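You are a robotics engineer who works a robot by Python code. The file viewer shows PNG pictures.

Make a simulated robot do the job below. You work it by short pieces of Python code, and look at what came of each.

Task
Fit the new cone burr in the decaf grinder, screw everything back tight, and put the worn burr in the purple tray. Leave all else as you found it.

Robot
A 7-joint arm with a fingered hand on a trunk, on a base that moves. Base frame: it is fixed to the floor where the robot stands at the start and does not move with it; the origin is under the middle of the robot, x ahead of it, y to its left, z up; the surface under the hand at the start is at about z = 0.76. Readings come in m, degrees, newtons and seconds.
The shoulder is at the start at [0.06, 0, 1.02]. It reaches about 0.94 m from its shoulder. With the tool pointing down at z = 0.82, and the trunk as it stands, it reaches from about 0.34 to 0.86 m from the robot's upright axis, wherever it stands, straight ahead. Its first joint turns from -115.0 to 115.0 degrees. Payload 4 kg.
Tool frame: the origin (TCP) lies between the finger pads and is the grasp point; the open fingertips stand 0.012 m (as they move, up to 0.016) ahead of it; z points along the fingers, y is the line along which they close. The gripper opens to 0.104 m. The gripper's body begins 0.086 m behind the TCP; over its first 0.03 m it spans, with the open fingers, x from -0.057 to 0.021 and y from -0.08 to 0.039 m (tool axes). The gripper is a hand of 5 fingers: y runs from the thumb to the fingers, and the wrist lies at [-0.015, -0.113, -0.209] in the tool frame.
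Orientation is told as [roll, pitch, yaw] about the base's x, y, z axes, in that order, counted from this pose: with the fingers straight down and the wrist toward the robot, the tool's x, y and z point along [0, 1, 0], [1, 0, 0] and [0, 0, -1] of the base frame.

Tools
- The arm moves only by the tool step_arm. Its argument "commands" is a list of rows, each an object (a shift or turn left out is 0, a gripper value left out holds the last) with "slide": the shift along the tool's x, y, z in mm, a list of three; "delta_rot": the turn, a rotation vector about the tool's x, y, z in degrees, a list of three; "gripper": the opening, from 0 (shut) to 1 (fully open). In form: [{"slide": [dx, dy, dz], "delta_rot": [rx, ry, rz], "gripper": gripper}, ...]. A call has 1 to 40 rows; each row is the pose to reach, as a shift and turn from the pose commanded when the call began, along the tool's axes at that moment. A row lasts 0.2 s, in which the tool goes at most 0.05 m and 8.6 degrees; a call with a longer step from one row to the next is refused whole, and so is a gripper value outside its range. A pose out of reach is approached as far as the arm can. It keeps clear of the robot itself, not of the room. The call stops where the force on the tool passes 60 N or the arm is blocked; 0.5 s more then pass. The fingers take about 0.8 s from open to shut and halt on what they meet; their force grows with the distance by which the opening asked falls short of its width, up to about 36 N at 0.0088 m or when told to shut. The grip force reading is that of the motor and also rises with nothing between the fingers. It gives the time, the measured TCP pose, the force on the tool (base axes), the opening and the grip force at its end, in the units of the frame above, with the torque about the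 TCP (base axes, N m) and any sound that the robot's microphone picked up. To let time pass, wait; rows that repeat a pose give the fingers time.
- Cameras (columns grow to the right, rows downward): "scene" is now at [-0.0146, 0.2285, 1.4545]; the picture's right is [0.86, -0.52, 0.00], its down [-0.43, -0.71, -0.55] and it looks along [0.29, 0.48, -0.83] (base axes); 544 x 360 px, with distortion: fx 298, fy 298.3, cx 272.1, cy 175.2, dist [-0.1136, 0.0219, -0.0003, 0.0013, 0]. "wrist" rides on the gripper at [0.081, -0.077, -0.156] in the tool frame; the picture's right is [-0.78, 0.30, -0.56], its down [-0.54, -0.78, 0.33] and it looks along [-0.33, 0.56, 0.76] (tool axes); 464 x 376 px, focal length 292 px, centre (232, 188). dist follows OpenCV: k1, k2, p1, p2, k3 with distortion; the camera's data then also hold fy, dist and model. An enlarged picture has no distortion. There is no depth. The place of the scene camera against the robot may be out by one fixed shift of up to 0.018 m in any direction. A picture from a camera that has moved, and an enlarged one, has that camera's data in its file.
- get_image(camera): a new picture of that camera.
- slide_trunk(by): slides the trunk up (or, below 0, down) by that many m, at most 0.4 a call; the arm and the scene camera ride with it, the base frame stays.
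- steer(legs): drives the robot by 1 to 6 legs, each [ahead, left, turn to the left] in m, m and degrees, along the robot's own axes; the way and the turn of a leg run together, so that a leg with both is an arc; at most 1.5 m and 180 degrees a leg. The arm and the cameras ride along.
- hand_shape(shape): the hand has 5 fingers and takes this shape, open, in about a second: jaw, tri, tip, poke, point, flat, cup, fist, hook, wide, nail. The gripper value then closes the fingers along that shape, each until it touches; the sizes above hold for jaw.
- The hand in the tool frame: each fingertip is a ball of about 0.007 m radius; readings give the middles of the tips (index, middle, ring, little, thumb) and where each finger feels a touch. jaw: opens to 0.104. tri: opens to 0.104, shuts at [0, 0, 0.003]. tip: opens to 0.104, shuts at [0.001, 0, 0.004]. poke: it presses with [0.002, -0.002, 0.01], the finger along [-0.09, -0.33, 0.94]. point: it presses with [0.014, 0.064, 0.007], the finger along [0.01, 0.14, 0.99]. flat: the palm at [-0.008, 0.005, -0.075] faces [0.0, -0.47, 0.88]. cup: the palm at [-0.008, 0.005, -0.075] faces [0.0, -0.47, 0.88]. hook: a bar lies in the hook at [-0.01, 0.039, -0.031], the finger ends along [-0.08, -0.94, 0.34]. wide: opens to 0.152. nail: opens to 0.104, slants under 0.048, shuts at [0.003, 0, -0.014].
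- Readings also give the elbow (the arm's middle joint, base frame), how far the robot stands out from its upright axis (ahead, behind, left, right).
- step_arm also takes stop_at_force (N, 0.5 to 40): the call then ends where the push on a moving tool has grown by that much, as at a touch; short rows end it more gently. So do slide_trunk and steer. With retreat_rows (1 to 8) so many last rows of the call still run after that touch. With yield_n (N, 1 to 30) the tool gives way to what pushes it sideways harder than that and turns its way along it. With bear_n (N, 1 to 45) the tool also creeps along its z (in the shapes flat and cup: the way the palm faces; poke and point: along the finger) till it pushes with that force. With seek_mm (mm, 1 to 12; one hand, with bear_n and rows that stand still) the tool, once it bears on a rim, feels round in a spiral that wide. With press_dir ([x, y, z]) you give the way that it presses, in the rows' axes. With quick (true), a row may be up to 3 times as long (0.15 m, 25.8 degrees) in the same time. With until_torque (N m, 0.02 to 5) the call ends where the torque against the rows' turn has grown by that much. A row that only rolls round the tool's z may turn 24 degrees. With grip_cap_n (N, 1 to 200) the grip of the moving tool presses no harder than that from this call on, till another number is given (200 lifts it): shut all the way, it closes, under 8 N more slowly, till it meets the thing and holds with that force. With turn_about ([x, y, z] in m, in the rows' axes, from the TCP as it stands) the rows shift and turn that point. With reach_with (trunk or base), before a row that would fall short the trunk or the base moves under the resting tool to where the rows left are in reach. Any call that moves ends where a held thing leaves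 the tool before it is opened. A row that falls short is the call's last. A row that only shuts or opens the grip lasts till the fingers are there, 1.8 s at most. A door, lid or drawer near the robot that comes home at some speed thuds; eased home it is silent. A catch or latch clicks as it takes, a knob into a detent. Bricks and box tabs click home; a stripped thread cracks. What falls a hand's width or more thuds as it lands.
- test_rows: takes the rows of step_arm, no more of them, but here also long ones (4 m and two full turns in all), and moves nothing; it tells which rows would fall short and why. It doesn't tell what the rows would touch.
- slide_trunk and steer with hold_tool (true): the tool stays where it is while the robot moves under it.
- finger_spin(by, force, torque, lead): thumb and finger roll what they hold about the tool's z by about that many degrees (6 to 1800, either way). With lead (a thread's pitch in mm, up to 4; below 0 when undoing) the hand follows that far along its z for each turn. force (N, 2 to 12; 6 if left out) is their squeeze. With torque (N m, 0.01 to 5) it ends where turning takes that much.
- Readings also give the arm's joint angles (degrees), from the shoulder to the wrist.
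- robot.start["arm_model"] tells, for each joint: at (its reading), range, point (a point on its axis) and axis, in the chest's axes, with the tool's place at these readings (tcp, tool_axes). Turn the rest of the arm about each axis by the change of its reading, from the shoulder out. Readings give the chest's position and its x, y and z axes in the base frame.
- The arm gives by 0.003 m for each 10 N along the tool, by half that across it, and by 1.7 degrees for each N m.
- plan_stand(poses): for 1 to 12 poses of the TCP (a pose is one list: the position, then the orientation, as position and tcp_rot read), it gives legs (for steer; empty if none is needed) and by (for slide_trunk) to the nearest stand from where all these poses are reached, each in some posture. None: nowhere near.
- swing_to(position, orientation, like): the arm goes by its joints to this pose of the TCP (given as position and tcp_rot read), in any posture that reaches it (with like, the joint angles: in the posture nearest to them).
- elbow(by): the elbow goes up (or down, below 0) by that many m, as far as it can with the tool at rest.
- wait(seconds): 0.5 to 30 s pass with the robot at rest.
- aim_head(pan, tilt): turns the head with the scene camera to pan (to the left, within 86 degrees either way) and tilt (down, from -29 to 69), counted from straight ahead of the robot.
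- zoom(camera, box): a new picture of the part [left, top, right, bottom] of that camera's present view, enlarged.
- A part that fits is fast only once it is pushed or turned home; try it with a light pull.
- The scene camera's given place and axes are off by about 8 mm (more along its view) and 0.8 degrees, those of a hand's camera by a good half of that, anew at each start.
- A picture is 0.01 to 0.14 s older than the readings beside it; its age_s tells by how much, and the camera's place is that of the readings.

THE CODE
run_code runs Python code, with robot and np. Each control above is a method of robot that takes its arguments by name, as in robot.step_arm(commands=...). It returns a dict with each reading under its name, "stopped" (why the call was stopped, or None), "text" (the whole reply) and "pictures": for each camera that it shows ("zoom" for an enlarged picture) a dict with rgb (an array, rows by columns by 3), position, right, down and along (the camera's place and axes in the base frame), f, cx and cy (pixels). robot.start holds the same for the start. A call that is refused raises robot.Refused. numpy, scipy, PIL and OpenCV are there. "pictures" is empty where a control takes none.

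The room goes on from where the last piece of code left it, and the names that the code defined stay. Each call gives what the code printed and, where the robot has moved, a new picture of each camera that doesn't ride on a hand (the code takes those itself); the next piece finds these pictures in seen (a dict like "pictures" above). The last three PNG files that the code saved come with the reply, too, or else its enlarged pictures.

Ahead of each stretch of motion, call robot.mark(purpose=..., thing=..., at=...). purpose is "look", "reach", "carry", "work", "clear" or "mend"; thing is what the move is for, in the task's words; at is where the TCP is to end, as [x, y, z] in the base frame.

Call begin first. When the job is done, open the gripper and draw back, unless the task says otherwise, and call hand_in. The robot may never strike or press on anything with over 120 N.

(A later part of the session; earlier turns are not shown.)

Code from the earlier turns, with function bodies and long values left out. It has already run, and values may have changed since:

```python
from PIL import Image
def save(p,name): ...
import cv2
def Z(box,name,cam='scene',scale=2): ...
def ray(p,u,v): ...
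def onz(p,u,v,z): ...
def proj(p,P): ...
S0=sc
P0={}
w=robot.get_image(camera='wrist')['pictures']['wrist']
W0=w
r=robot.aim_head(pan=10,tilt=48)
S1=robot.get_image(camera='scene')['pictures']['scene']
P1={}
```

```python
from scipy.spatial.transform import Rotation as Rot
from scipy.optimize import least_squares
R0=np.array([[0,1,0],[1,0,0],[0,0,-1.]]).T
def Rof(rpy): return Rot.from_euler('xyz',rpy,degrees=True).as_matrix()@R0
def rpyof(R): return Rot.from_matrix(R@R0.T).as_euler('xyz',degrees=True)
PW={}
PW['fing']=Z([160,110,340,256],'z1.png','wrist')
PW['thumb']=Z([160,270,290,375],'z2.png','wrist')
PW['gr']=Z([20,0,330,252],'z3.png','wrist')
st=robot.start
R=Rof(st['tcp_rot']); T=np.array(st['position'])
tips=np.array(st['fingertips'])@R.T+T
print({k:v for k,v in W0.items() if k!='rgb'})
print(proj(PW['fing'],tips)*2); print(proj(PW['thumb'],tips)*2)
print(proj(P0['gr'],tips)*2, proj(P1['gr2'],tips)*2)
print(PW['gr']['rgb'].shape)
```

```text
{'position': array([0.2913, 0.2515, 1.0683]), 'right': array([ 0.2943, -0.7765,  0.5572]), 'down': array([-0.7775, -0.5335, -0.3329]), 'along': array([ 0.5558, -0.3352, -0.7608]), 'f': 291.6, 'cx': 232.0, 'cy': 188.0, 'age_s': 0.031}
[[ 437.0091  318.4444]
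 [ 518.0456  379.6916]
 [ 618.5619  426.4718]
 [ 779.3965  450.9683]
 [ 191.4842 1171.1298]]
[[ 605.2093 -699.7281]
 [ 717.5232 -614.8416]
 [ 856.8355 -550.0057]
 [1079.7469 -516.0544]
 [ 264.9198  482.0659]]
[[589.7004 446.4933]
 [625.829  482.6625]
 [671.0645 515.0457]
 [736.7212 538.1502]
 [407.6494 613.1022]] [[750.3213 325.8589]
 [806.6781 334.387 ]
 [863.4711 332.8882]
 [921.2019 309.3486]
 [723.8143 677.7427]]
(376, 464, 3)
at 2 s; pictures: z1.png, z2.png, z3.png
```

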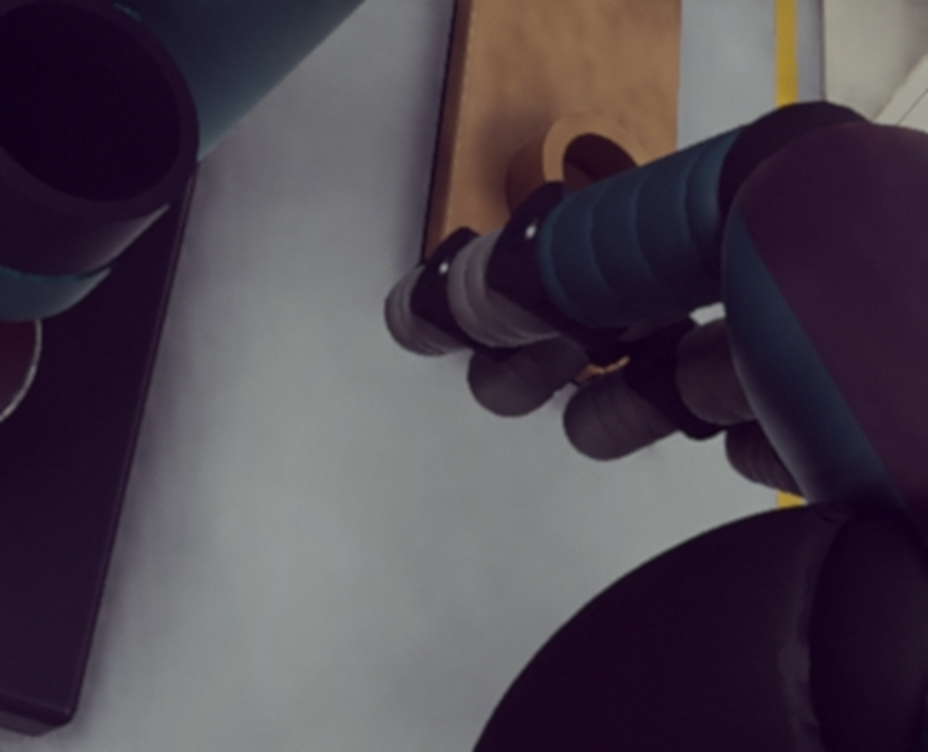

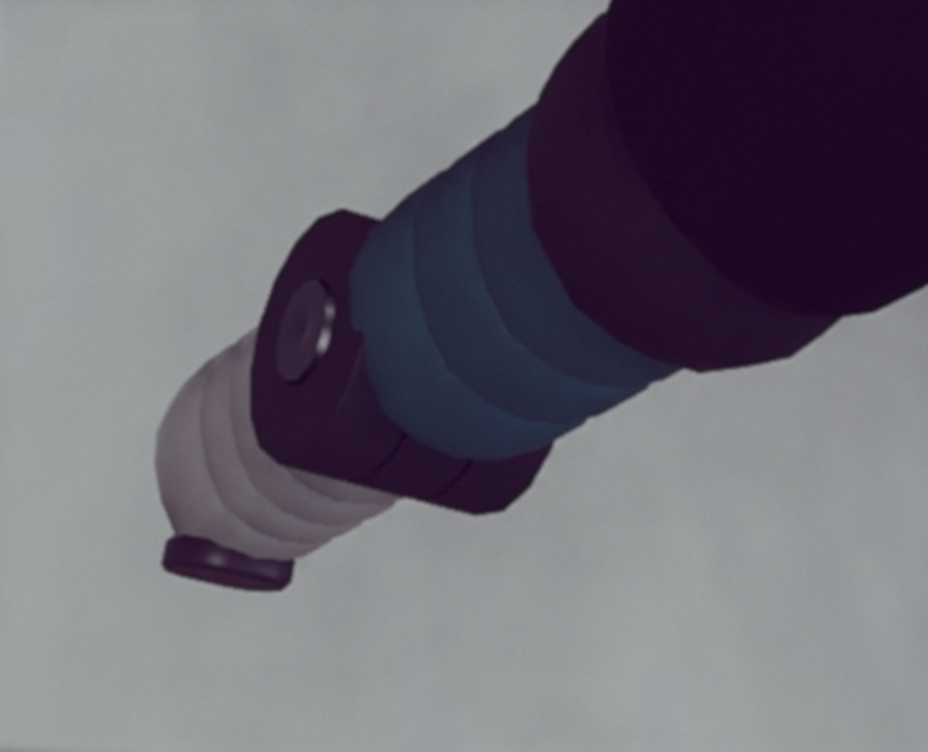

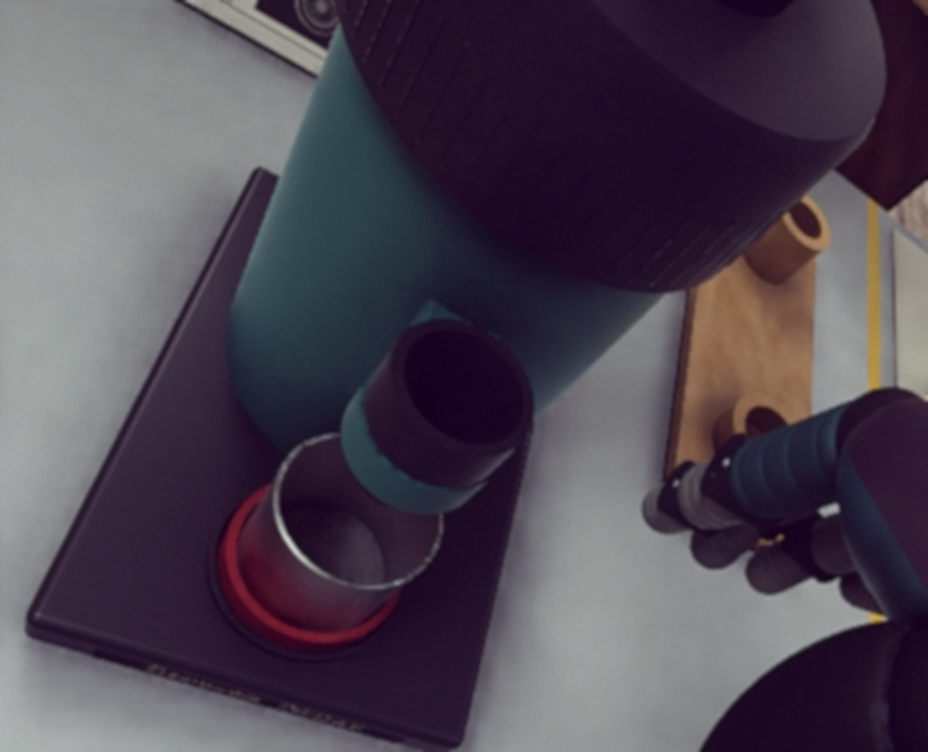

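```python
def r2(p,u,v,s=2): return ray(p,(u+.5)/s-.5,(v+.5)/s-.5)
def tri(obs):
    A=np.zeros((3,3));b=np.zeros(3);rs=[r2(*o) for o in obs]
    for o,d in rs:
        M=np.eye(3)-np.outer(d,d);A+=M;b+=M@o
    X=np.linalg.solve(A,b)
    return X,[round(np.linalg.norm(np.cross(X-o,d))*1000,1) for o,d in rs]
def oz(p,u,v,z,s=2):
    o,d=r2(p,u,v,s); return o+d*(z-o[2])/d[2]
print(tri([(P0['gr'],149,414),(P1['gr2'],334,661),(PW['gr'],30,618)]))
print(tri([(P0['gr'],361,179),(P1['gr2'],354,192),(PW['gr'],259,169)]))
print(tri([(P0['gr'],1007,305),(P1['hold'],436,157),(PW['gr'],803,220)]))
def circ(p,pts,z,s=2):
    Q=np.array([oz(p,u,v,z,s)[:2] for u,v in pts])
    A=np.c_[2*Q,np.ones(len(Q))]; c=np.linalg.lstsq(A,(Q**2).sum(1),rcond=None)[0]
    r=np.sqrt(c[2]+c[0]**2+c[1]**2); return c[:2],round(r,4),round(np.std(np.linalg.norm(Q-c[:2],axis=1))*1000,2)
for z in (.76,.77,.78):
    print(z,oz(P1['gr2'],334,661,z),oz(P1['gr2'],354,192,z),oz(P1['gr2'],703,187,z),oz(PW['gr'],30,618,z),oz(PW['gr'],458,745,z),oz(PW['gr'],259,169,z))
for z in (.90,.91,.92,.93,.94):
    print('collar bottom',z,circ(P1['gr2'],[(366,142),(420,187),(532,210),(640,188),(700,140)],z),circ(PW['gr'],[(342,28),(385,110),(450,195),(550,262),(660,292),(700,285)],z),circ(P0['gr'],[(441,150),(455,205),(520,280),(600,318),(670,326),(720,310)],z))
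for z in (.96,.97,.98,.99):
    print('collar top',z,circ(P1['gr'],[(343,560),(380,640),(535,691),(690,640),(728,560),(680,462)],z),circ(PW['gr'],[(597,0),(660,70),(740,122),(820,139),(870,110),(878,50)],z),circ(P0['gr'],[(514,90),(540,160),(620,232),(740,262),(820,235),(600,15),(540,35)],z))
for z in (1.05,1.06,1.07,1.08,1.09,1.1):
    print('lid',z,circ(P1['gr'],[(309,197),(535,66),(762,200),(535,339),(400,95),(670,95)],z))
```

```text
(array([0.3702, 0.2981, 0.7543]), [np.float64(5.1), np.float64(6.1), np.float64(2.2)])
(array([0.5328, 0.3283, 0.8052]), [np.float64(1.5), np.float64(4.2), np.float64(2.6)])
(array([0.7604, 0.1084, 0.8015]), [np.float64(4.8), np.float64(3.2), np.float64(1.6)])
0.76 [0.368  0.3032 0.76  ] [0.568  0.3436 0.76  ] [0.5953 0.2047 0.76  ] [0.3705 0.296  0.76  ] [0.3997 0.1565 0.76  ] [0.5734 0.3383 0.76  ]
0.77 [0.3633 0.3013 0.77  ] [0.5605 0.3412 0.77  ] [0.5874 0.2042 0.77  ] [0.3679 0.2945 0.77  ] [0.3962 0.1595 0.77  ] [0.5642 0.3355 0.77  ]
0.78 [0.3587 0.2995 0.78  ] [0.553  0.3388 0.78  ] [0.5795 0.2038 0.78  ] [0.3653 0.2931 0.78  ] [0.3926 0.1626 0.78  ] [0.5551 0.3327 0.78  ]
collar bottom 0.9 (array([0.5314, 0.2631]), np.float64(0.0672), np.float64(0.41)) (array([0.5512, 0.2545]), np.float64(0.0726), np.float64(0.6)) (array([0.5383, 0.2523]), np.float64(0.0663), np.float64(0.26))
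collar bottom 0.91 (array([0.5227, 0.2614]), np.float64(0.066), np.float64(0.4)) (array([0.5358, 0.2543]), np.float64(0.0683), np.float64(0.56)) (array([0.5283, 0.2519]), np.float64(0.0651), np.float64(0.25))
collar bottom 0.92 (array([0.514 , 0.2598]), np.float64(0.0649), np.float64(0.4)) (array([0.5203, 0.2541]), np.float64(0.064), np.float64(0.53)) (array([0.5183, 0.2514]), np.float64(0.0639), np.float64(0.25))
collar bottom 0.93 (array([0.5053, 0.2582]), np.float64(0.0637), np.float64(0.39)) (array([0.5049, 0.254 ]), np.float64(0.0597), np.float64(0.49)) (array([0.5084, 0.251 ]), np.float64(0.0627), np.float64(0.25))
collar bottom 0.94 (array([0.4966, 0.2566]), np.float64(0.0625), np.float64(0.38)) (array([0.4895, 0.2538]), np.float64(0.0554), np.float64(0.45)) (array([0.4984, 0.2506]), np.float64(0.0615), np.float64(0.24))
collar top 0.96 (array([0.5273, 0.2609]), np.float64(0.062), np.float64(0.52)) (array([0.554 , 0.2502]), np.float64(0.0666), np.float64(1.27)) (array([0.5315, 0.2518]), np.float64(0.0617), np.float64(0.58))
collar top 0.97 (array([0.5176, 0.2591]), np.float64(0.0608), np.float64(0.51)) (array([0.5298, 0.2503]), np.float64(0.0604), np.float64(1.15)) (array([0.5205, 0.2513]), np.float64(0.0605), np.float64(0.57))
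collar top 0.98 (array([0.508 , 0.2574]), np.float64(0.0596), np.float64(0.5)) (array([0.5055, 0.2504]), np.float64(0.0543), np.float64(1.03)) (array([0.5094, 0.2509]), np.float64(0.0592), np.float64(0.56))
collar top 0.99 (array([0.4983, 0.2556]), np.float64(0.0583), np.float64(0.49)) (array([0.4813, 0.2506]), np.float64(0.0481), np.float64(0.92)) (array([0.4984, 0.2504]), np.float64(0.058), np.float64(0.54))
lid 1.05 (array([0.5909, 0.2722]), np.float64(0.0695), np.float64(0.53))
lid 1.06 (array([0.5777, 0.2698]), np.float64(0.0678), np.float64(0.52))
lid 1.07 (array([0.5644, 0.2674]), np.float64(0.0662), np.float64(0.5))
lid 1.08 (array([0.5511, 0.265 ]), np.float64(0.0645), np.float64(0.49))
lid 1.09 (array([0.5379, 0.2625]), np.float64(0.0628), np.float64(0.48))
lid 1.1 (array([0.5246, 0.2601]), np.float64(0.0612), np.float64(0.47))
at 2 s; pictures: none, as the robot has not moved
```

```python
P1['board']=Z([85,190,235,305],'z1.png')
P1['hop']=Z([230,92,314,172],'z2.png')
P1['card']=Z([140,158,240,186],'z3.png')
for p in list(P0.values())+list(P1.values())+[S0,S1]: p['cam']='s'
for p in list(PW.values())+[W0]: p['cam']='w'
print(P1['board']['rgb'].shape,P1['hop']['rgb'].shape)
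```

```text
(358, 544, 3) (358, 544, 3)
at 2 s; pictures: z1.png, z2.png, z3.png
```

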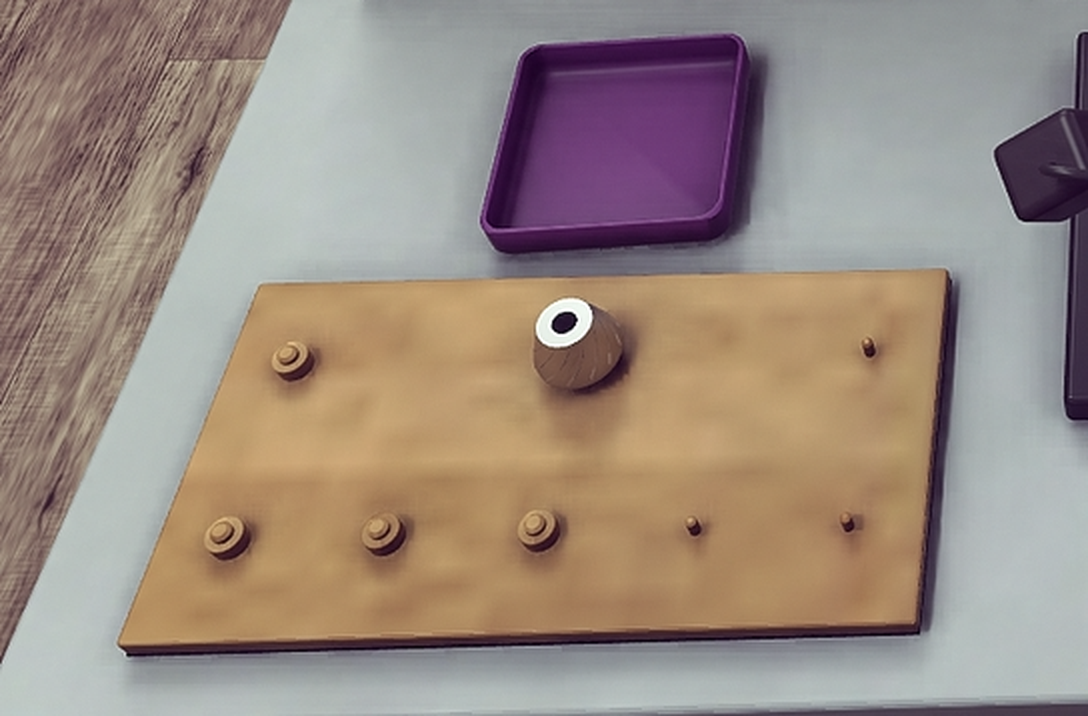

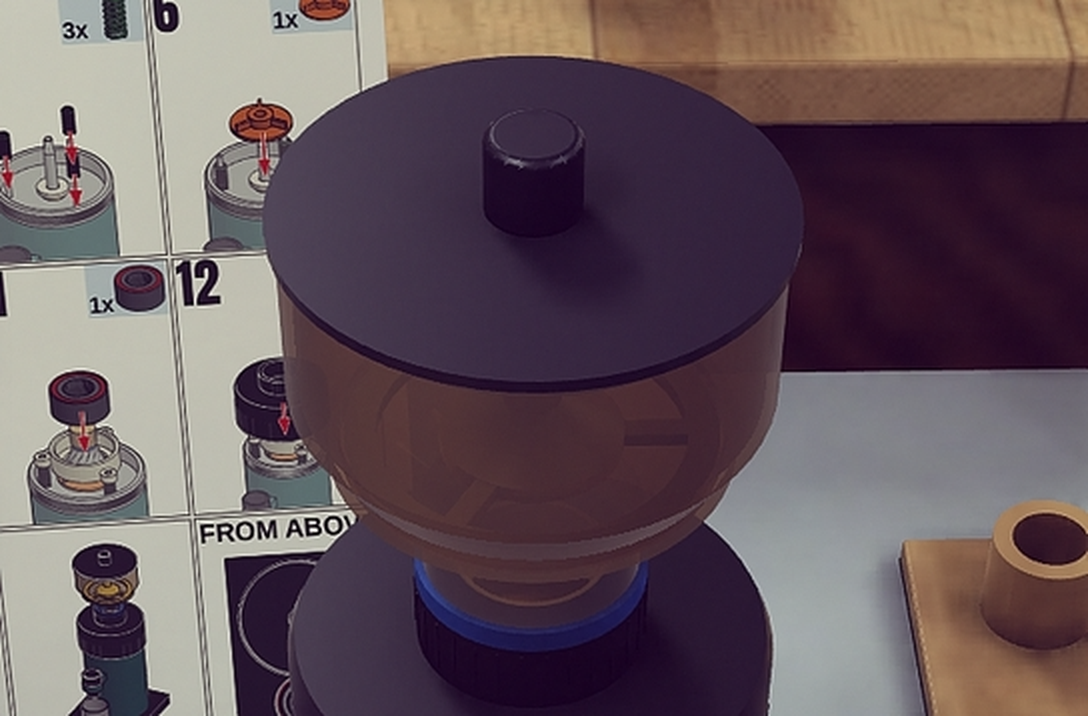

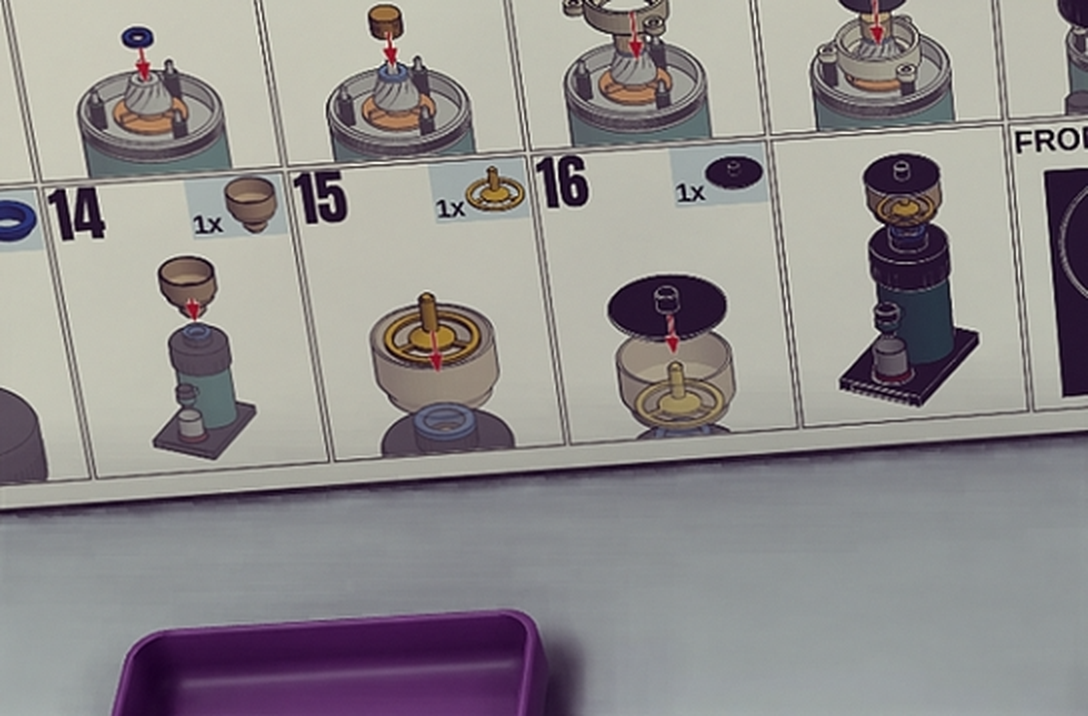

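```python
V={}   # name -> value
PR={}  # name -> (mean, sigma)
OBS=[]
def var(n,v,s=None):
    if n not in V: V[n]=float(v)
    if s is not None: PR[n]=(float(v),s)
for i in range(3):
    var(f'st{i}',0,[.006,.006,.01][i]); var(f'sr{i}',0,np.radians(.6)); var(f'ss{i}',0,.008)
    var(f'wt{i}',0,[.003,.003,.005][i]); var(f'wr{i}',0,np.radians(.35))
def cam(p,V_=None):
    v=V if V_ is None else V_; c=p['cam']
    Rc=np.c_[p['right'],p['down'],p['along']]
    U,_,Vt=np.linalg.svd(Rc); Rc=U@Vt
    o=np.array(p['position'])+Rc@np.array([v[f'{c}t{i}'] for i in range(3)])
    if c=='s': o=o+np.array([v[f'ss{i}'] for i in range(3)])
    return o,Rc@Rot.from_rotvec([v[f'{c}r{i}'] for i in range(3)]).as_matrix()
def cp(p):
    o,Rc=cam(p); q=dict(p); q['position']=o; q['right'],q['down'],q['along']=Rc.T; return q
def val(e,v): 
    if isinstance(e,str): return v[e]
    if isinstance(e,tuple): return sum(val(k,v) for k in e)
    return e
def nrm(p,pts,s=2):
    pts=(np.atleast_2d(np.array(pts,float))+.5)/s-.5
    if p.get('dist') is not None:
        K=np.array([[p['f'],0,p['cx']],[0,p.get('fy',p['f']),p['cy']],[0,0,1.]])
        q=cv2.undistortPoints(pts[:,None,:],K,np.array(p['dist'],float))[:,0]
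    else: q=(pts-[p['cx'],p['cy']])/p['f']
    return np.c_[q,np.ones(len(q))]
def pt(name,obs,z=None,sig=1.5,xy=None):
    if xy is None:
        X=oz(obs[0][0],obs[0][1],obs[0][2],val(z,V) if z is not None else .78)
        var(name+'x',X[0]);var(name+'y',X[1]); xy=(name+'x',name+'y')
    if z is None: var(name+'z',.78); z=name+'z'
    for p,u,v in obs: OBS.append(dict(k='p',n=name,p=p,d=nrm(p,(u,v))[0],X=(xy[0],xy[1],z),s=sig/2/p['f']))
def known(name,p,u,v,X,sig): OBS.append(dict(k='p',n=name,p=p,d=nrm(p,(u,v))[0],X=tuple(X),s=sig/2/p['f']))
def ci(name,p,pts,c,z,r,sig=2.): OBS.append(dict(k='c',n=name,p=p,d=nrm(p,pts),X=(c+'x',c+'y',z),r=r,s=sig/2/p['f']))
def sil(name,p,pts,c,r,sig=2.): OBS.append(dict(k='s',n=name,p=p,d=nrm(p,pts),X=(c+'x',c+'y',0),r=r,s=sig/2/p['f']))
def res1(ob,v,cache):
    k=id(ob['p'])
    if k not in cache: cache[k]=cam(ob['p'],v)
    o,Rc=cache[k]; X=np.array([val(e,v) for e in ob['X']])
    if ob['k']=='p':
        q=(X-o)@Rc; return (q[:2]/q[2]-ob['d'][:2])/ob['s']
    D=ob['d']@Rc.T; r=val(ob['r'],v)
    if ob['k']=='s':
        n=np.c_[-D[:,1],D[:,0]]; n/=np.linalg.norm(n,axis=1)[:,None]
        t=((X[:2]-o[:2])@D[:,:2].T)/(D[:,:2]**2).sum(1)
        return (np.abs(n@(X[:2]-o[:2]))-r)/t/ob['s']
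    t=(X[2]-o[2])/D[:,2]; Q=o+D*t[:,None]; e=Q[:,:2]-X[:2]; L=np.linalg.norm(e,axis=1); e/=L[:,None]
    tg=np.c_[-e[:,1],e[:,0],0*L]; n=np.cross(tg,D); n/=np.linalg.norm(n,axis=1)[:,None]
    return (L-r)*np.abs((n[:,:2]*e).sum(1))/t/ob['s']
def solve(show=(),free=None,verb=True):
    names=list(V) if free is None else list(free)
    obs=OBS
    def f(x):
        v=dict(V); v.update(zip(names,x)); c={}
        return np.concatenate([res1(o,v,c) for o in obs]+[[(v[n]-m)/s for n,(m,s) in PR.items()]])
    s=least_squares(f,np.array([V[n] for n in names]),loss='soft_l1',f_scale=2,x_scale=.001,diff_step=None,max_nfev=40)
    V.update(zip(names,map(float,s.x))); C=np.linalg.pinv(s.jac.T@s.jac); sd=dict(zip(names,np.sqrt(np.diag(C))))
    if verb:
        c={}
        bad=[(o['n'],o['p']['cam'],round(float(np.sqrt(np.mean(res1(o,V,c)**2))),1)) for o in obs]
        print('cost',round(s.cost,1),'bad',[b for b in bad if b[2]>1.6])
        print('  '.join(f'{n}={V[n]:.4f}({sd[n]*1000:.1f})' for n in names if any(n.startswith(k) for k in show)))
    return sd
var('zb',.772); var('zt',.76,.004); var('zbase',.775); var('zpeg',.785); var('zpin',.785)
pt('b1',[(P0['board'],187,231),(P1['board'],120,644)],'zb',2.5)
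pt('b2',[(P0['board'],411,59),(P1['board'],260,285)],'zb',2.5)
pt('b3',[(P0['board'],903,450),(P1['board'],947,269)],'zb',2.5)
pt('b4',[(P0['board'],680,682),(P1['board'],917,624)],'zb',2.5)
for n,a,b in [('g1',(398,122),(288,354)),('g2',(286,207),(222,531)),('g3',(377,287),(379,528)),('g4',(474,372),(535,524))]:
    pt(n,[(P0['board'],*a),(P1['board'],*b)],'zpeg')
for n,a,b in [('p1',(577,466),(691,521)),('p2',(687,562),(847,517)),('p3',(799,451),(867,342))]:
    pt(n,[(P0['board'],*a),(P1['board'],*b)],'zpin')
pt('nb',[(P0['new'],551,336),(P0['board'],595,249),(P1['board'],564,322)])
pt('fl',[(P0['gr'],149,414),(P1['gr2'],334,661),(PW['gr'],30,618)],'zbase',3)
pt('bl',[(P0['gr'],361,179),(P1['gr2'],354,192),(PW['gr'],259,169)],'zbase',3)
pt('tube',[(P0['gr'],1007,305),(P1['hold'],436,157),(P1['gr'],969,470)])
pt('tc',[(P0['board'],84,211)],'zt')
var('Gx',.52);var('Gy',.255)
for n,v in dict(zcb=.92,rcb=.064,zct=.97,rct=.06,zlid=1.1,rlid=.061,rbody=.057,cupx=.42,cupy=.24,zcup=.83,rcup=.025,chx=.44,chy=.24,zch=.89,rch=.018,zknob=1.12,zseal=.995,rseal=.028,rhop=.058,ringx=.59,ringy=.07,zring=.79,rringo=.028,rringi=.02).items(): var(n,v)
ci('cb',P1['gr2'],[(366,142),(420,187),(532,210),(640,188),(700,140)],'G','zcb','rcb')
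ci('cb',PW['gr'],[(342,28),(385,110),(450,195),(550,262),(660,292),(700,285)],'G','zcb','rcb',3)
ci('cb',P0['gr'],[(441,150),(455,205),(520,280),(600,318),(670,326),(720,310)],'G','zcb','rcb')
ci('ct',P1['gr'],[(343,560),(380,640),(535,691),(690,640),(728,560),(680,462)],'G','zct','rct',3)
ci('ct',PW['gr'],[(597,0),(660,70),(740,122),(820,139),(870,110),(878,50)],'G','zct','rct',4)
ci('ct',P0['gr'],[(514,90),(540,160),(620,232),(740,262),(820,235),(600,15),(540,35)],'G','zct','rct',3)
ci('lid',P1['hop'],[(264,213),(535,56),(804,213),(535,381)],'G','zlid','rlid')
pt('knob',[(P1['hop'],534,134)],'zknob',2,('Gx','Gy'))
ci('seal',P1['hop'],[(415,570),(532,651),(648,570)],'G','zseal','rseal',3)
sil('hop',P1['hop'],[(280,300),(786,300),(286,390),(780,390)],'G','rhop')
sil('body',P1['gr2'],[(367,150),(376,280),(698,150),(689,250)],'G','rbody')
sil('body',PW['gr'],[(335,45),(245,275),(655,300),(545,410)],'G','rbody')
ci('cup',P1['gr2'],[(462,460),(537,521),(610,470),(480,415),(490,505),(590,502)],'cup','zcup','rcup')
ci('cup',PW['gr'],[(274,495),(330,435),(442,530),(380,588),(310,565)],'cup','zcup','rcup')
ci('cup',P0['gr'],[(322,390),(360,357),(437,425),(398,462),(345,440)],'cup','zcup','rcup')
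ci('ring',P1['hold'],[(421,505),(495,448),(580,517),(506,571)],'ring','zring','rringo')
ci('ring',P1['hold'],[(444,506),(497,464),(558,513),(503,552)],'ring','zring','rringi')
PR['zbase']=(.776,.004); PR['zb']=(.772,.004); PR['zring']=(.788,.004); PR['zt']=(.76,.002)
for (u,v),X in zip([(431,310),(513,373),(607,417)],tips[:3]): known('tip',PW['fing'],u,v,X,8)
known('thumb',PW['thumb'],254,462,tips[4],20)
sd=solve(show=('s','w','z','r','G','nb','g','p','cup','tube'))
```

```text
code11:60: RuntimeWarning: invalid value encountered in sqrt
  V.update(zip(names,map(float,s.x))); C=np.linalg.pinv(s.jac.T@s.jac); sd=dict(zip(names,np.sqrt(np.diag(C))))
cost 25.9 bad [('fl', 's', 1.9)]
st0=-0.0012(1.5)  sr0=0.0080(2.1)  ss0=0.0036(4.6)  wt0=0.0003(1.0)  wr0=0.0021(4.4)  st1=0.0026(4.4)  sr1=0.0025(4.3)  ss1=-0.0039(3.3)  wt1=0.0016(1.2)  wr1=0.0035(4.0)  st2=0.0071(4.9)  sr2=-0.0081(4.6)  ss2=-0.0052(6.7)  wt2=-0.0020(2.4)  wr2=0.0021(4.5)  zb=0.7714(3.7)  zt=0.7600(2.0)  zbase=0.7744(3.6)  zpeg=0.7790(6.4)  zpin=0.7744(6.4)  g1x=0.3246(4.2)  g1y=0.6270(6.0)  g2x=0.2487(3.8)  g2y=0.6110(5.8)  g3x=0.2613(3.6)  g3y=0.5502(5.0)  g4x=0.2742(3.4)  g4y=0.4897(4.2)  p1x=0.2882(3.1)  p1y=0.4300(3.4)  p2x=0.3013(3.0)  p2y=0.3692(2.6)  p3x=0.3779(3.7)  p3y=0.3856(2.7)  nbx=0.3475(4.2)  nby=0.5029(4.3)  nbz=0.8070(6.7)  tubex=0.7626(11.4)  tubey=0.1094(2.9)  tubez=0.8042(8.9)  Gx=0.5087(3.6)  Gy=0.2534(1.3)  zcb=0.9292(2.9)  rcb=0.0620(1.0)  zct=0.9808(2.3)  rct=0.0585(0.9)  zlid=1.1108(2.2)  rlid=0.0585(0.8)  rbody=0.0550(0.8)  cupx=0.4198(2.8)  cupy=0.2351(1.2)  zcup=0.8379(4.4)  rcup=0.0244(0.4)  zch=0.7645(nan)  rch=-0.0886(0.0)  zknob=1.1296(2.3)  zseal=1.0026(2.6)  rseal=0.0288(0.6)  rhop=0.0566(0.8)  ringx=0.6140(3.9)  ringy=0.0782(2.4)  zring=0.7880(4.0)  rringo=0.0261(0.5)  rringi=0.0187(0.4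)
at 2 s; pictures: none, as the robot has not moved
```

```python
for n in ('chx','chy','zch','rch'): V.pop(n)
from PIL import ImageDraw
def overlay(p,circles=(),points=(),name='o.png',s=2,gain=1.):
    a=np.clip(255*(np.asarray(p['rgb'])/255.)**(1/gain),0,255).astype(np.uint8)
    im=Image.fromarray(a); im=im.resize((int(im.width*s),int(im.height*s)),Image.LANCZOS); d=ImageDraw.Draw(im); q=cp(p)
    for c in circles:
        x,y,z,r=c[:4]; t=np.linspace(0,2*np.pi,72,endpoint=False)
        for u,v in (proj(q,np.c_[x+r*np.cos(t),y+r*np.sin(t),z+0*t])+.5)*s-.5: d.ellipse([u-1,v-1,u+1,v+1],fill=c[4] if len(c)>4 else 'lime')
    for X in points:
        u,v=((proj(q,X)+.5)*s-.5)[0]; d.line([u-6,v,u+6,v],fill='red'); d.line([u,v-6,u,v+6],fill='red')
    im.save(name)
G=np.array([V['Gx'],V['Gy']])
def zfront(p,u,v,r,c):
    o,d=r2(cp(p),u,v); a=d[:2]@d[:2]; b=2*d[:2]@(o[:2]-c); cc=(o[:2]-c)@(o[:2]-c)-r*r
    t=(-b-np.sqrt(b*b-4*a*cc))/2/a; return (o+t*d)[2]
for v,r in [(391,.0585),(540,.0566),(557,.0566),(557,.05),(575,.05),(575,.045),(628,.024),(705,.029)]: print(v,r,zfront(P1['hop'],533,v,r,G))
overlay(P1['hop'],[(*G,1.065,.0566),(*G,1.055,.0566,'red'),(*G,1.04,.045,'yellow'),(*G,1.0026,.024,'cyan')],gain=1.8,name='o1.png')
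overlay(P0['gr'],[(*G,1.065,.0566),(*G,1.055,.0566,'red'),(*G,1.04,.045,'yellow'),(*G,1.0026,.024,'cyan'),(*G,.9292,.062)],gain=1.8,name='o2.png')
Z([205,152,240,178],'o3.png')
```

```text
391 0.0585 1.1082042709438618
540 0.0566 1.065079454304138
557 0.0566 1.0600381497970668
557 0.05 1.053769984298899
575 0.05 1.0482739938734449
575 0.045 1.043460398192454
628 0.024 1.0055826152098963
705 0.029 0.9838759153640345
at 2 s; pictures: o1.png, o2.png, o3.png
```

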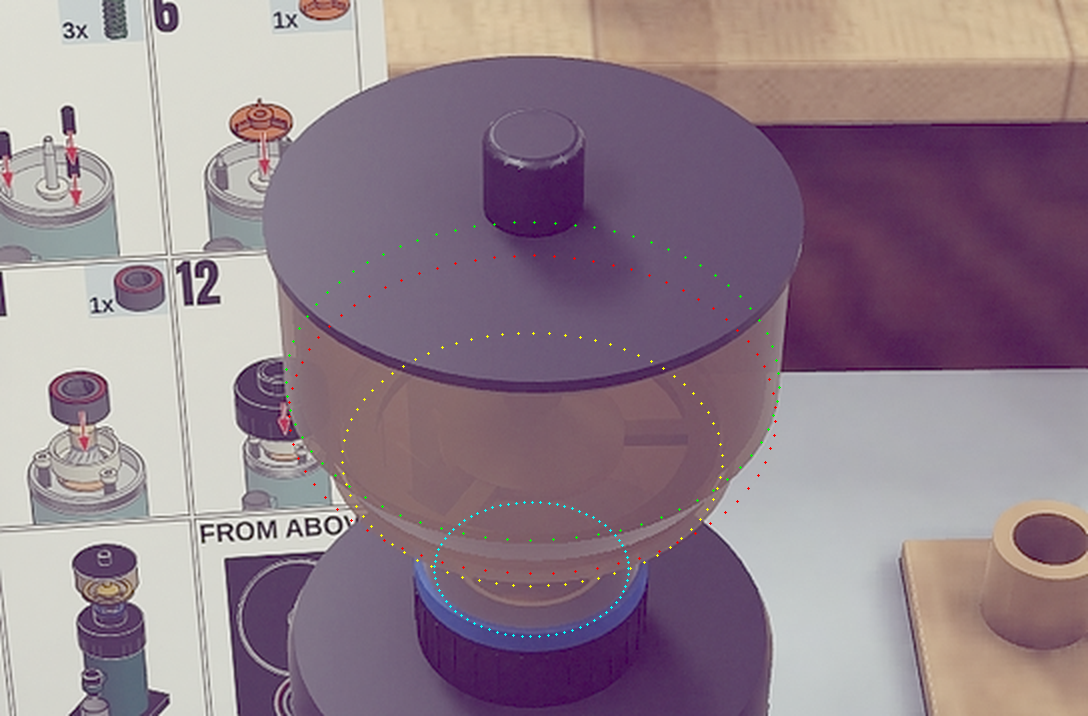

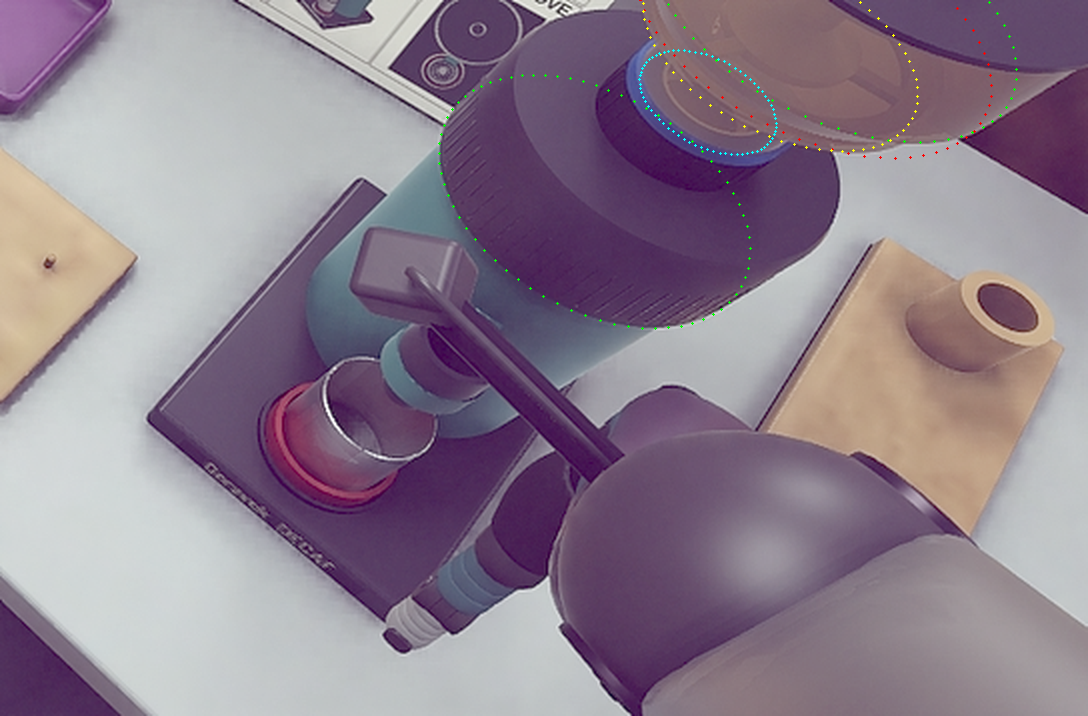

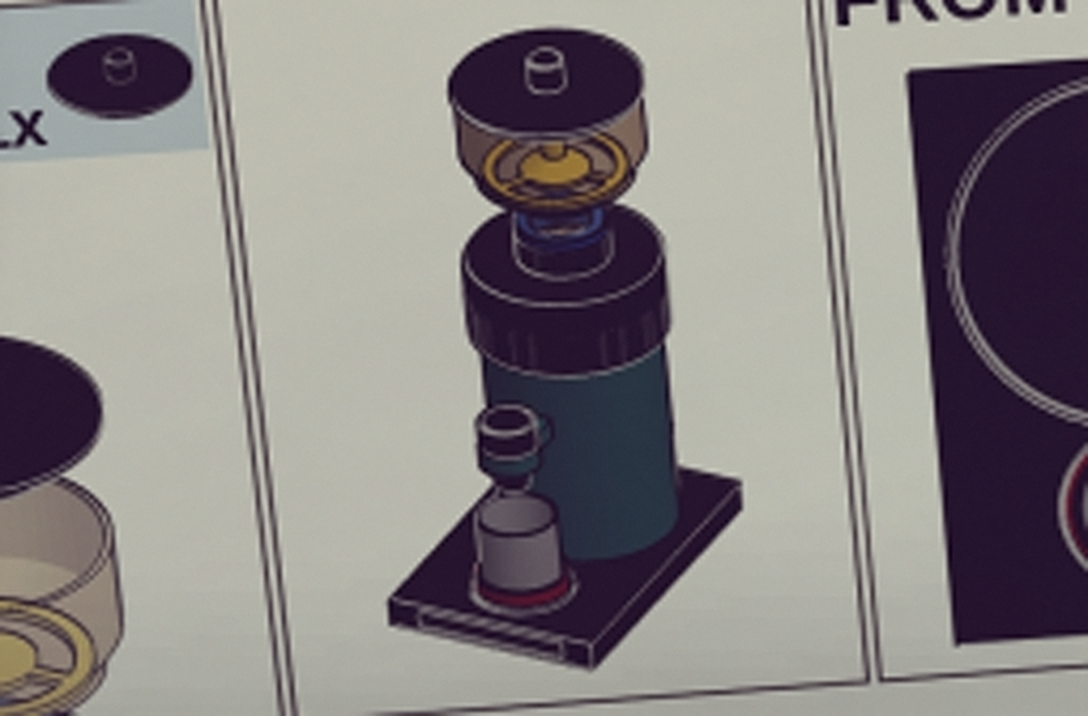

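```python
from scipy.spatial.transform import Slerp
from scipy.ndimage import gaussian_filter1d
class St: pass
S=St(); S.r=r if 'position' in (r if isinstance(r,dict) else {}) else robot.start
S.r=robot.start; S.p=np.array([0.3687,0.1707,0.9132]); S.R=Rof([0,0.1,-0.1]); S.g=1.0; S.log=[]
def meas(): return np.array(S.r['position']),Rof(S.r['tcp_rot'])
def sync(): S.p,S.R=meas()
def rep(r,full=False):
    S.r=r; S.log.append({k:v for k,v in r.items() if k!='pictures'})
    keys=('stopped','clock','position','tcp_rot','force','moment','opening','gripper_force','joint angles')
    print(' | '.join(f'{k[:5]} {r.get(k)}' for k in keys))
    std=('clock','position','tcp_rot','force:','moment','opening','gripper_force','shape','fingertips','joint angles','elbow','trunk travel','robot x','stands out','chest','head pan')
    for l in r['text'].split('\n'):
        if full or not l.startswith(std): print('   ',l)
    return r
def path(wps,v=.04,w=8.,p0=None,R_0=None,g0=None,blend=.6,ease=True,n=None):
    """wps: (pos, R or rpy or None, grip or None). Smooth samples (p,R,g)."""
    P=[S.p if p0 is None else np.array(p0)];Rs=[S.R if R_0 is None else R_0];Gs=[S.g if g0 is None else g0]
    for wp in wps:
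        wp=tuple(wp)+(None,)*(3-len(wp))
        P.append(P[-1] if wp[0] is None else np.array(wp[0],float))
        Rs.append(Rs[-1] if wp[1] is None else (Rof(wp[1]) if np.ndim(wp[1])==1 else np.array(wp[1])))
        Gs.append(Gs[-1] if wp[2] is None else wp[2])
    P=np.array(P); RR=Rot.from_matrix(np.array(Rs))
    d=[max(np.linalg.norm(P[i+1]-P[i])/v,np.degrees((RR[i].inv()*RR[i+1]).magnitude())/w,1e-3) for i in range(len(P)-1)]
    s=np.r_[0,np.cumsum(d)]; L=s[-1]
    ds=.02; u=np.linspace(0,L,max(int(L/ds),10)+1)
    Pd=np.c_[[np.interp(u,s,P[:,k]) for k in range(3)]].T; Q=Slerp(s,RR)(np.clip(u,0,L)).as_quat()
    for i in range(1,len(Q)):
        if Q[i]@Q[i-1]<0: Q[i]=-Q[i]
    A=np.c_[Pd,Q,np.interp(u,s,Gs)]
    if blend and len(P)>2:
        sg=blend/(u[1]-u[0]); m=min(int(4*sg)+1,len(A)-1)
        B=np.r_[2*A[0]-A[m:0:-1],A,2*A[-1]-A[-2:-m-2:-1]]
        A2=gaussian_filter1d(B,sg,axis=0,mode='nearest')[m:-m]; A2[0]=A[0];A2[-1]=A[-1];A=A2
    if n is None: n=max(int(np.ceil(L+(1.5 if ease and L>1.2 else 0))),1)
    sp=np.ones(n)
    if ease and n>=4: sp[0]=.55; sp[-1]=.3; sp[-2]=.7
    t=np.cumsum(sp)/sp.sum()*L
    out=[]
    for ti in t:
        a=np.array([np.interp(ti,u,A[:,k]) for k in range(8)])
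        out.append((a[:3],Rot.from_quat(a[3:7]).as_matrix(),float(np.clip(a[7],0,1))))
    return out
def rows(sm,p0=None,R_0=None):
    p0=S.p if p0 is None else p0; R_0=S.R if R_0 is None else R_0
    return [dict(slide=[round(float(x),2) for x in R_0.T@(p-p0)*1000],delta_rot=[round(float(x),3) for x in Rot.from_matrix(R_0.T@R).as_rotvec(degrees=True)],gripper=round(g,4)) for p,R,g in sm]
def run(sm,**kw):
    for i in range(0,len(sm),40):
        c=sm[i:i+40]; r=robot.step_arm(commands=rows(c),**kw); rep(r); S.g=c[-1][2]
        if r['stopped'] or any(k in kw for k in('bear_n','yield_n')): sync()
        else: S.p,S.R=c[-1][0],c[-1][1]
        if r['stopped']: break
    return r
def go(*wps,v=.04,w=8.,hold=0,blend=.6,ease=True,n=None,**kw):
    sm=path(wps,v,w,blend=blend,ease=ease,n=n); return run(sm+[sm[-1]]*hold,**kw)
def test(*wps,v=.08,w=15):
    sm=path(wps,v,w,ease=False,blend=0)
    print(len(sm),robot.test_rows(commands=rows(sm))['text'])
def grip(g,n=1,**kw): return run([(S.p,S.R,g)]*n,**kw)
def side(psi): return Rof([90,0,psi-90])
def zax(psi): return np.array([np.cos(np.radians(psi)),np.sin(np.radians(psi)),0])
H=np.r_[G,1.087]; RING=np.array([V['ringx'],V['ringy'],.87])
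for psi in (30,45,60):
    print('psi',psi)
    test((H-.11*zax(psi),side(psi)),(H,None),(H+[0,0,.05],None),(RING+[0,0,.25],side(psi-20)),(RING,None),(RING-.11*zax(psi-20),None))
```

```text
psi 30
17 every row is in reach
fingertips at the last pose, as now bent (base frame): [[0.519, 0.002, 0.876], [0.52, 0.001, 0.859], [0.516, 0.0, 0.842], [0.497, -0.001, 0.827], [0.497, 0.117, 0.87]]
psi 45
16 every row is in reach
fingertips at the last pose, as now bent (base frame): [[0.542, -0.021, 0.876], [0.543, -0.021, 0.859], [0.54, -0.023, 0.842], [0.522, -0.029, 0.827], [0.491, 0.085, 0.87]]
psi 60
16 every row is in reach
fingertips at the last pose, as now bent (base frame): [[0.57, -0.036, 0.876], [0.571, -0.036, 0.859], [0.568, -0.039, 0.842], [0.552, -0.049, 0.827], [0.493, 0.053, 0.87]]
at 2 s; pictures: scene
```

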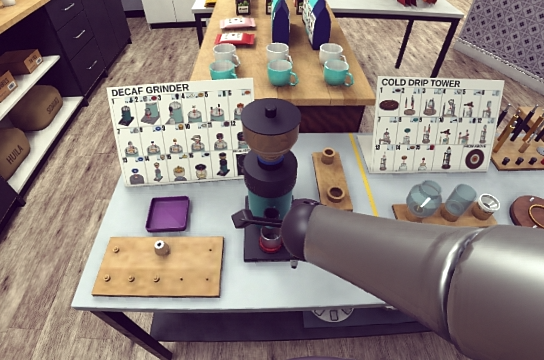

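```python
import re
def test(*wps,v=.08,w=15,pr=True):
    sm=path(wps,v,w,ease=False,blend=0)
    t=robot.test_rows(commands=rows(sm))['text']
    if pr: print(len(sm),t.split('fingertips')[0][:400])
    return sm,t
for h in (0,.1,.17,.25):
    C=np.r_[G,.992-h]
    for sgn in (1,-1):
        wp=[(C,[0,0,20])]+[(C,[0,0,20+sgn*15*k]) for k in range(1,13)]
        sm,t=test(*wp,w=15.01,pr=False)
        print(h,sgn,len(sm),t.split('fingertips')[0][:230].replace('\n',' '))
print(oz(cp(P1['hold']),801,346,.76))
```

```text
0 1 15 would fall short: row 6, 7, 8, 9, 10, 11, 12, 13, 14, 15 (row 6: joint 7 at its end (1 is at the shoulder); short by 0.0 m and 8.0 degrees; the last pose is in reach with the trunk moved by 0.05 m; with reach_with the robot looks 
0 -1 15 would fall short: row 13, 14, 15 (row 13: joint 5, 6 at its end (1 is at the shoulder); short by 0.001 m and 11.0 degrees; the last pose is in reach with the trunk moved by 0.05 m; with reach_with the robot looks for a place from 
0.1 1 15 would fall short: row 6, 7, 8, 9, 10, 11, 12, 13, 14 (row 6: joint 7 at its end (1 is at the shoulder); short by 0.0 m and 10.0 degrees; another posture of the arm reaches the last pose; with reach_with the robot looks for a place
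0.1 -1 15 every row is in reach 
0.17 1 15 every row is in reach 
0.17 -1 15 every row is in reach 
0.25 1 15 every row is in reach 
0.25 -1 15 every row is in reach 
[ 0.7347 -0.0305  0.76  ]
at 2 s; pictures: scene
```

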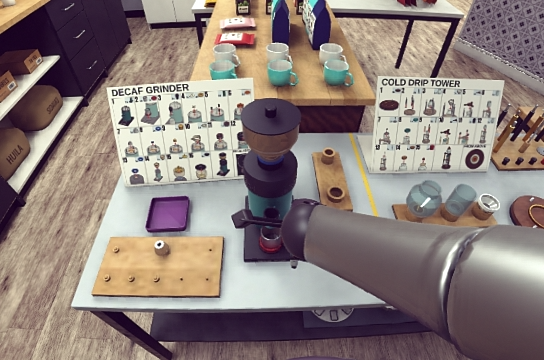

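```python
d=np.array([0,0,.17]); psi=45
sm,t=test((H-d-.11*zax(psi),side(psi)),(H-d,None),(H-d+[0,0,.05],None),(RING-d+[0,0,.25],side(30)),(RING-d,None),(RING-d-.10*zax(30),None))
assert 'every row' in t
robot.mark(purpose='reach',thing='hopper',at=list(H-.11*zax(psi)))
r=rep(robot.slide_trunk(by=.17),True); sync()
go((H-.11*zax(psi),side(psi)))
r=rep(robot.hand_shape(shape='wide'),True)
def W(box=None,name='w.png',s=2,gain=1.):
    p=robot.get_image(camera='wrist')['pictures']['wrist'] if box is None else robot.zoom(camera='wrist',box=[int(b) for b in box])['pictures']['zoom']
    p['cam']='w'; p['r']={k:v for k,v in S.r.items() if k!='pictures'}; show(p,name,s,gain); return p
def C(box=None,name='s.png',s=2,gain=1.):
    p=robot.get_image(camera='scene')['pictures']['scene'] if box is None else robot.zoom(camera='scene',box=[int(b) for b in box])['pictures']['zoom']
    p['cam']='s'; p['r']={k:v for k,v in S.r.items() if k!='pictures'}; show(p,name,s,gain); return p
def show(p,name,s=2,gain=1.):
    if name:
        a=np.clip(255*(np.asarray(p['rgb'])/255.)**(1/gain),0,255).astype(np.uint8)
        im=Image.fromarray(a); im.resize((int(im.width*s),int(im.height*s)),Image.LANCZOS).save(name)
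def boxat(camn,X,hw):
    p=(W if camn=='w' else C)(None,None); u,v=proj(cp(p),X)[0]; Hh,Ww=p['rgb'].shape[:2]; hh=hw*Hh/Ww
    u=np.clip(u,hw,Ww-hw); v=np.clip(v,hh,Hh-hh); return [round(u-hw),round(v-hh),round(u+hw),round(v+hh)]
def WA(X,hw,name='w.png',gain=1.): return W(boxat('w',X,hw),name,gain=gain)
def CA(X,hw,name='s.png',gain=1.): return C(boxat('s',X,hw),name,gain=gain)
P2={}
P2['w']=W(gain=1.3); P2['s']=CA(np.r_[G,1.02],70,gain=1.4)
```

```text
16 every row is in reach

stopp None | clock 4.1 | posit [0.3684, 0.1696, 1.0814] | tcp_r [0.0, 0.2, -0.1] | force [0.1, 0.0, -1.1] | momen [-0.05, 0.02, -0.01] | openi 0.1035 | gripp 0.0 | joint [-32.7, 0.4, 5.7, 134.8, 121.6, -26.0, -92.1]
    clock: 4.1
    position: [0.3684, 0.1696, 1.0814]
    tcp_rot: [0.0, 0.2, -0.1]
    force: [0.1, 0.0, -1.1]
    moment: [-0.05, 0.02, -0.01]
    opening: 0.1035
    gripper_force: 0.0
    shape: jaw
    fingertips: [[0.0059, 0.0575, 0.003], [-0.0113, 0.0587, 0.0048], [-0.028, 0.059, 0.0001], [-0.043, 0.0567, -0.0192], [-0.0002, -0.0583, 0.0012]]
    joint angles: [-32.7, 0.4, 5.7, 134.8, 121.6, -26.0, -92.1]
    elbow: [0.0616, 0.0019, 1.5407]
    trunk travel left (down, up): [-0.77, 0.22]
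    robot x, y, heading: [-0.0004, -0.0007, 0.0]
    stands out: [0.445, 0.276, 0.276, 0.276]
    chest position: [0.0003, 0.0004, 1.1912]
    chest axes: [[1.0, 0.0, -0.0006], [0.0, 1.0, -0.001], [0.0006, 0.001, 1.0]]
    head pan, tilt: [10.0, 48.0]
stopp None | clock 7.8 | posit [0.4221, 0.1744, 1.0871] | tcp_r [79.6, -3.8, -40.2] | force [0.6, 0.2, 0.4] | momen [-0.01, -0.01, -0.01] | openi 0.1037 | gripp 0.1 | joint [-24.7, 43.5, 7.0, 149.0, 18.4, -97.4, 80.0]
    out of reach, approached as far as the arm can: row 12 (row 12: the arm would meet the robot's body; short by 0.002 m and 4.0 degrees)
    joints allow a turn about the tool's z of: [70.0, 0.0]
stopp None | clock 8.7 | posit [0.4224, 0.1745, 1.0873] | tcp_r [79.6, -3.8, -40.2] | force [0.1, -0.1, -0.6] | momen [0.01, 0.01, -0.01] | openi 0.1502 | gripp 0.0 | joint [-24.7, 43.4, 7.0, 149.0, 18.4, -97.3, 79.9]
    clock: 8.7
    position: [0.4224, 0.1745, 1.0873]
    tcp_rot: [79.6, -3.8, -40.2]
    force: [0.1, -0.1, -0.6]
    moment: [0.01, 0.01, -0.01]
    opening: 0.1502
    gripper_force: 0.0
    shape: wide
    fingertips: [[0.0057, 0.082, -0.0128], [-0.0111, 0.0816, -0.0119], [-0.0279, 0.0814, -0.0145], [-0.0453, 0.0741, -0.0341], [0.0012, -0.083, -0.0141]]
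    joint angles: [-24.7, 43.4, 7.0, 149.0, 18.4, -97.3, 79.9]
    elbow: [0.2811, 0.1006, 1.4452]
    trunk travel left (down, up): [-0.77, 0.22]
    robot x, y, heading: [-0.0004, -0.0007, 0.0]
    stands out: [0.488, 0.276, 0.276, 0.276]
    chest position: [0.0005, 0.0015, 1.1905]
    chest axes: [[1.0, 0.0, -0.0011], [0.0, 1.0, -0.0012], [0.0011, 0.0012, 1.0]]
    head pan, tilt: [10.0, 48.0]
at 9 s; pictures: scene, w.png, s.png
```

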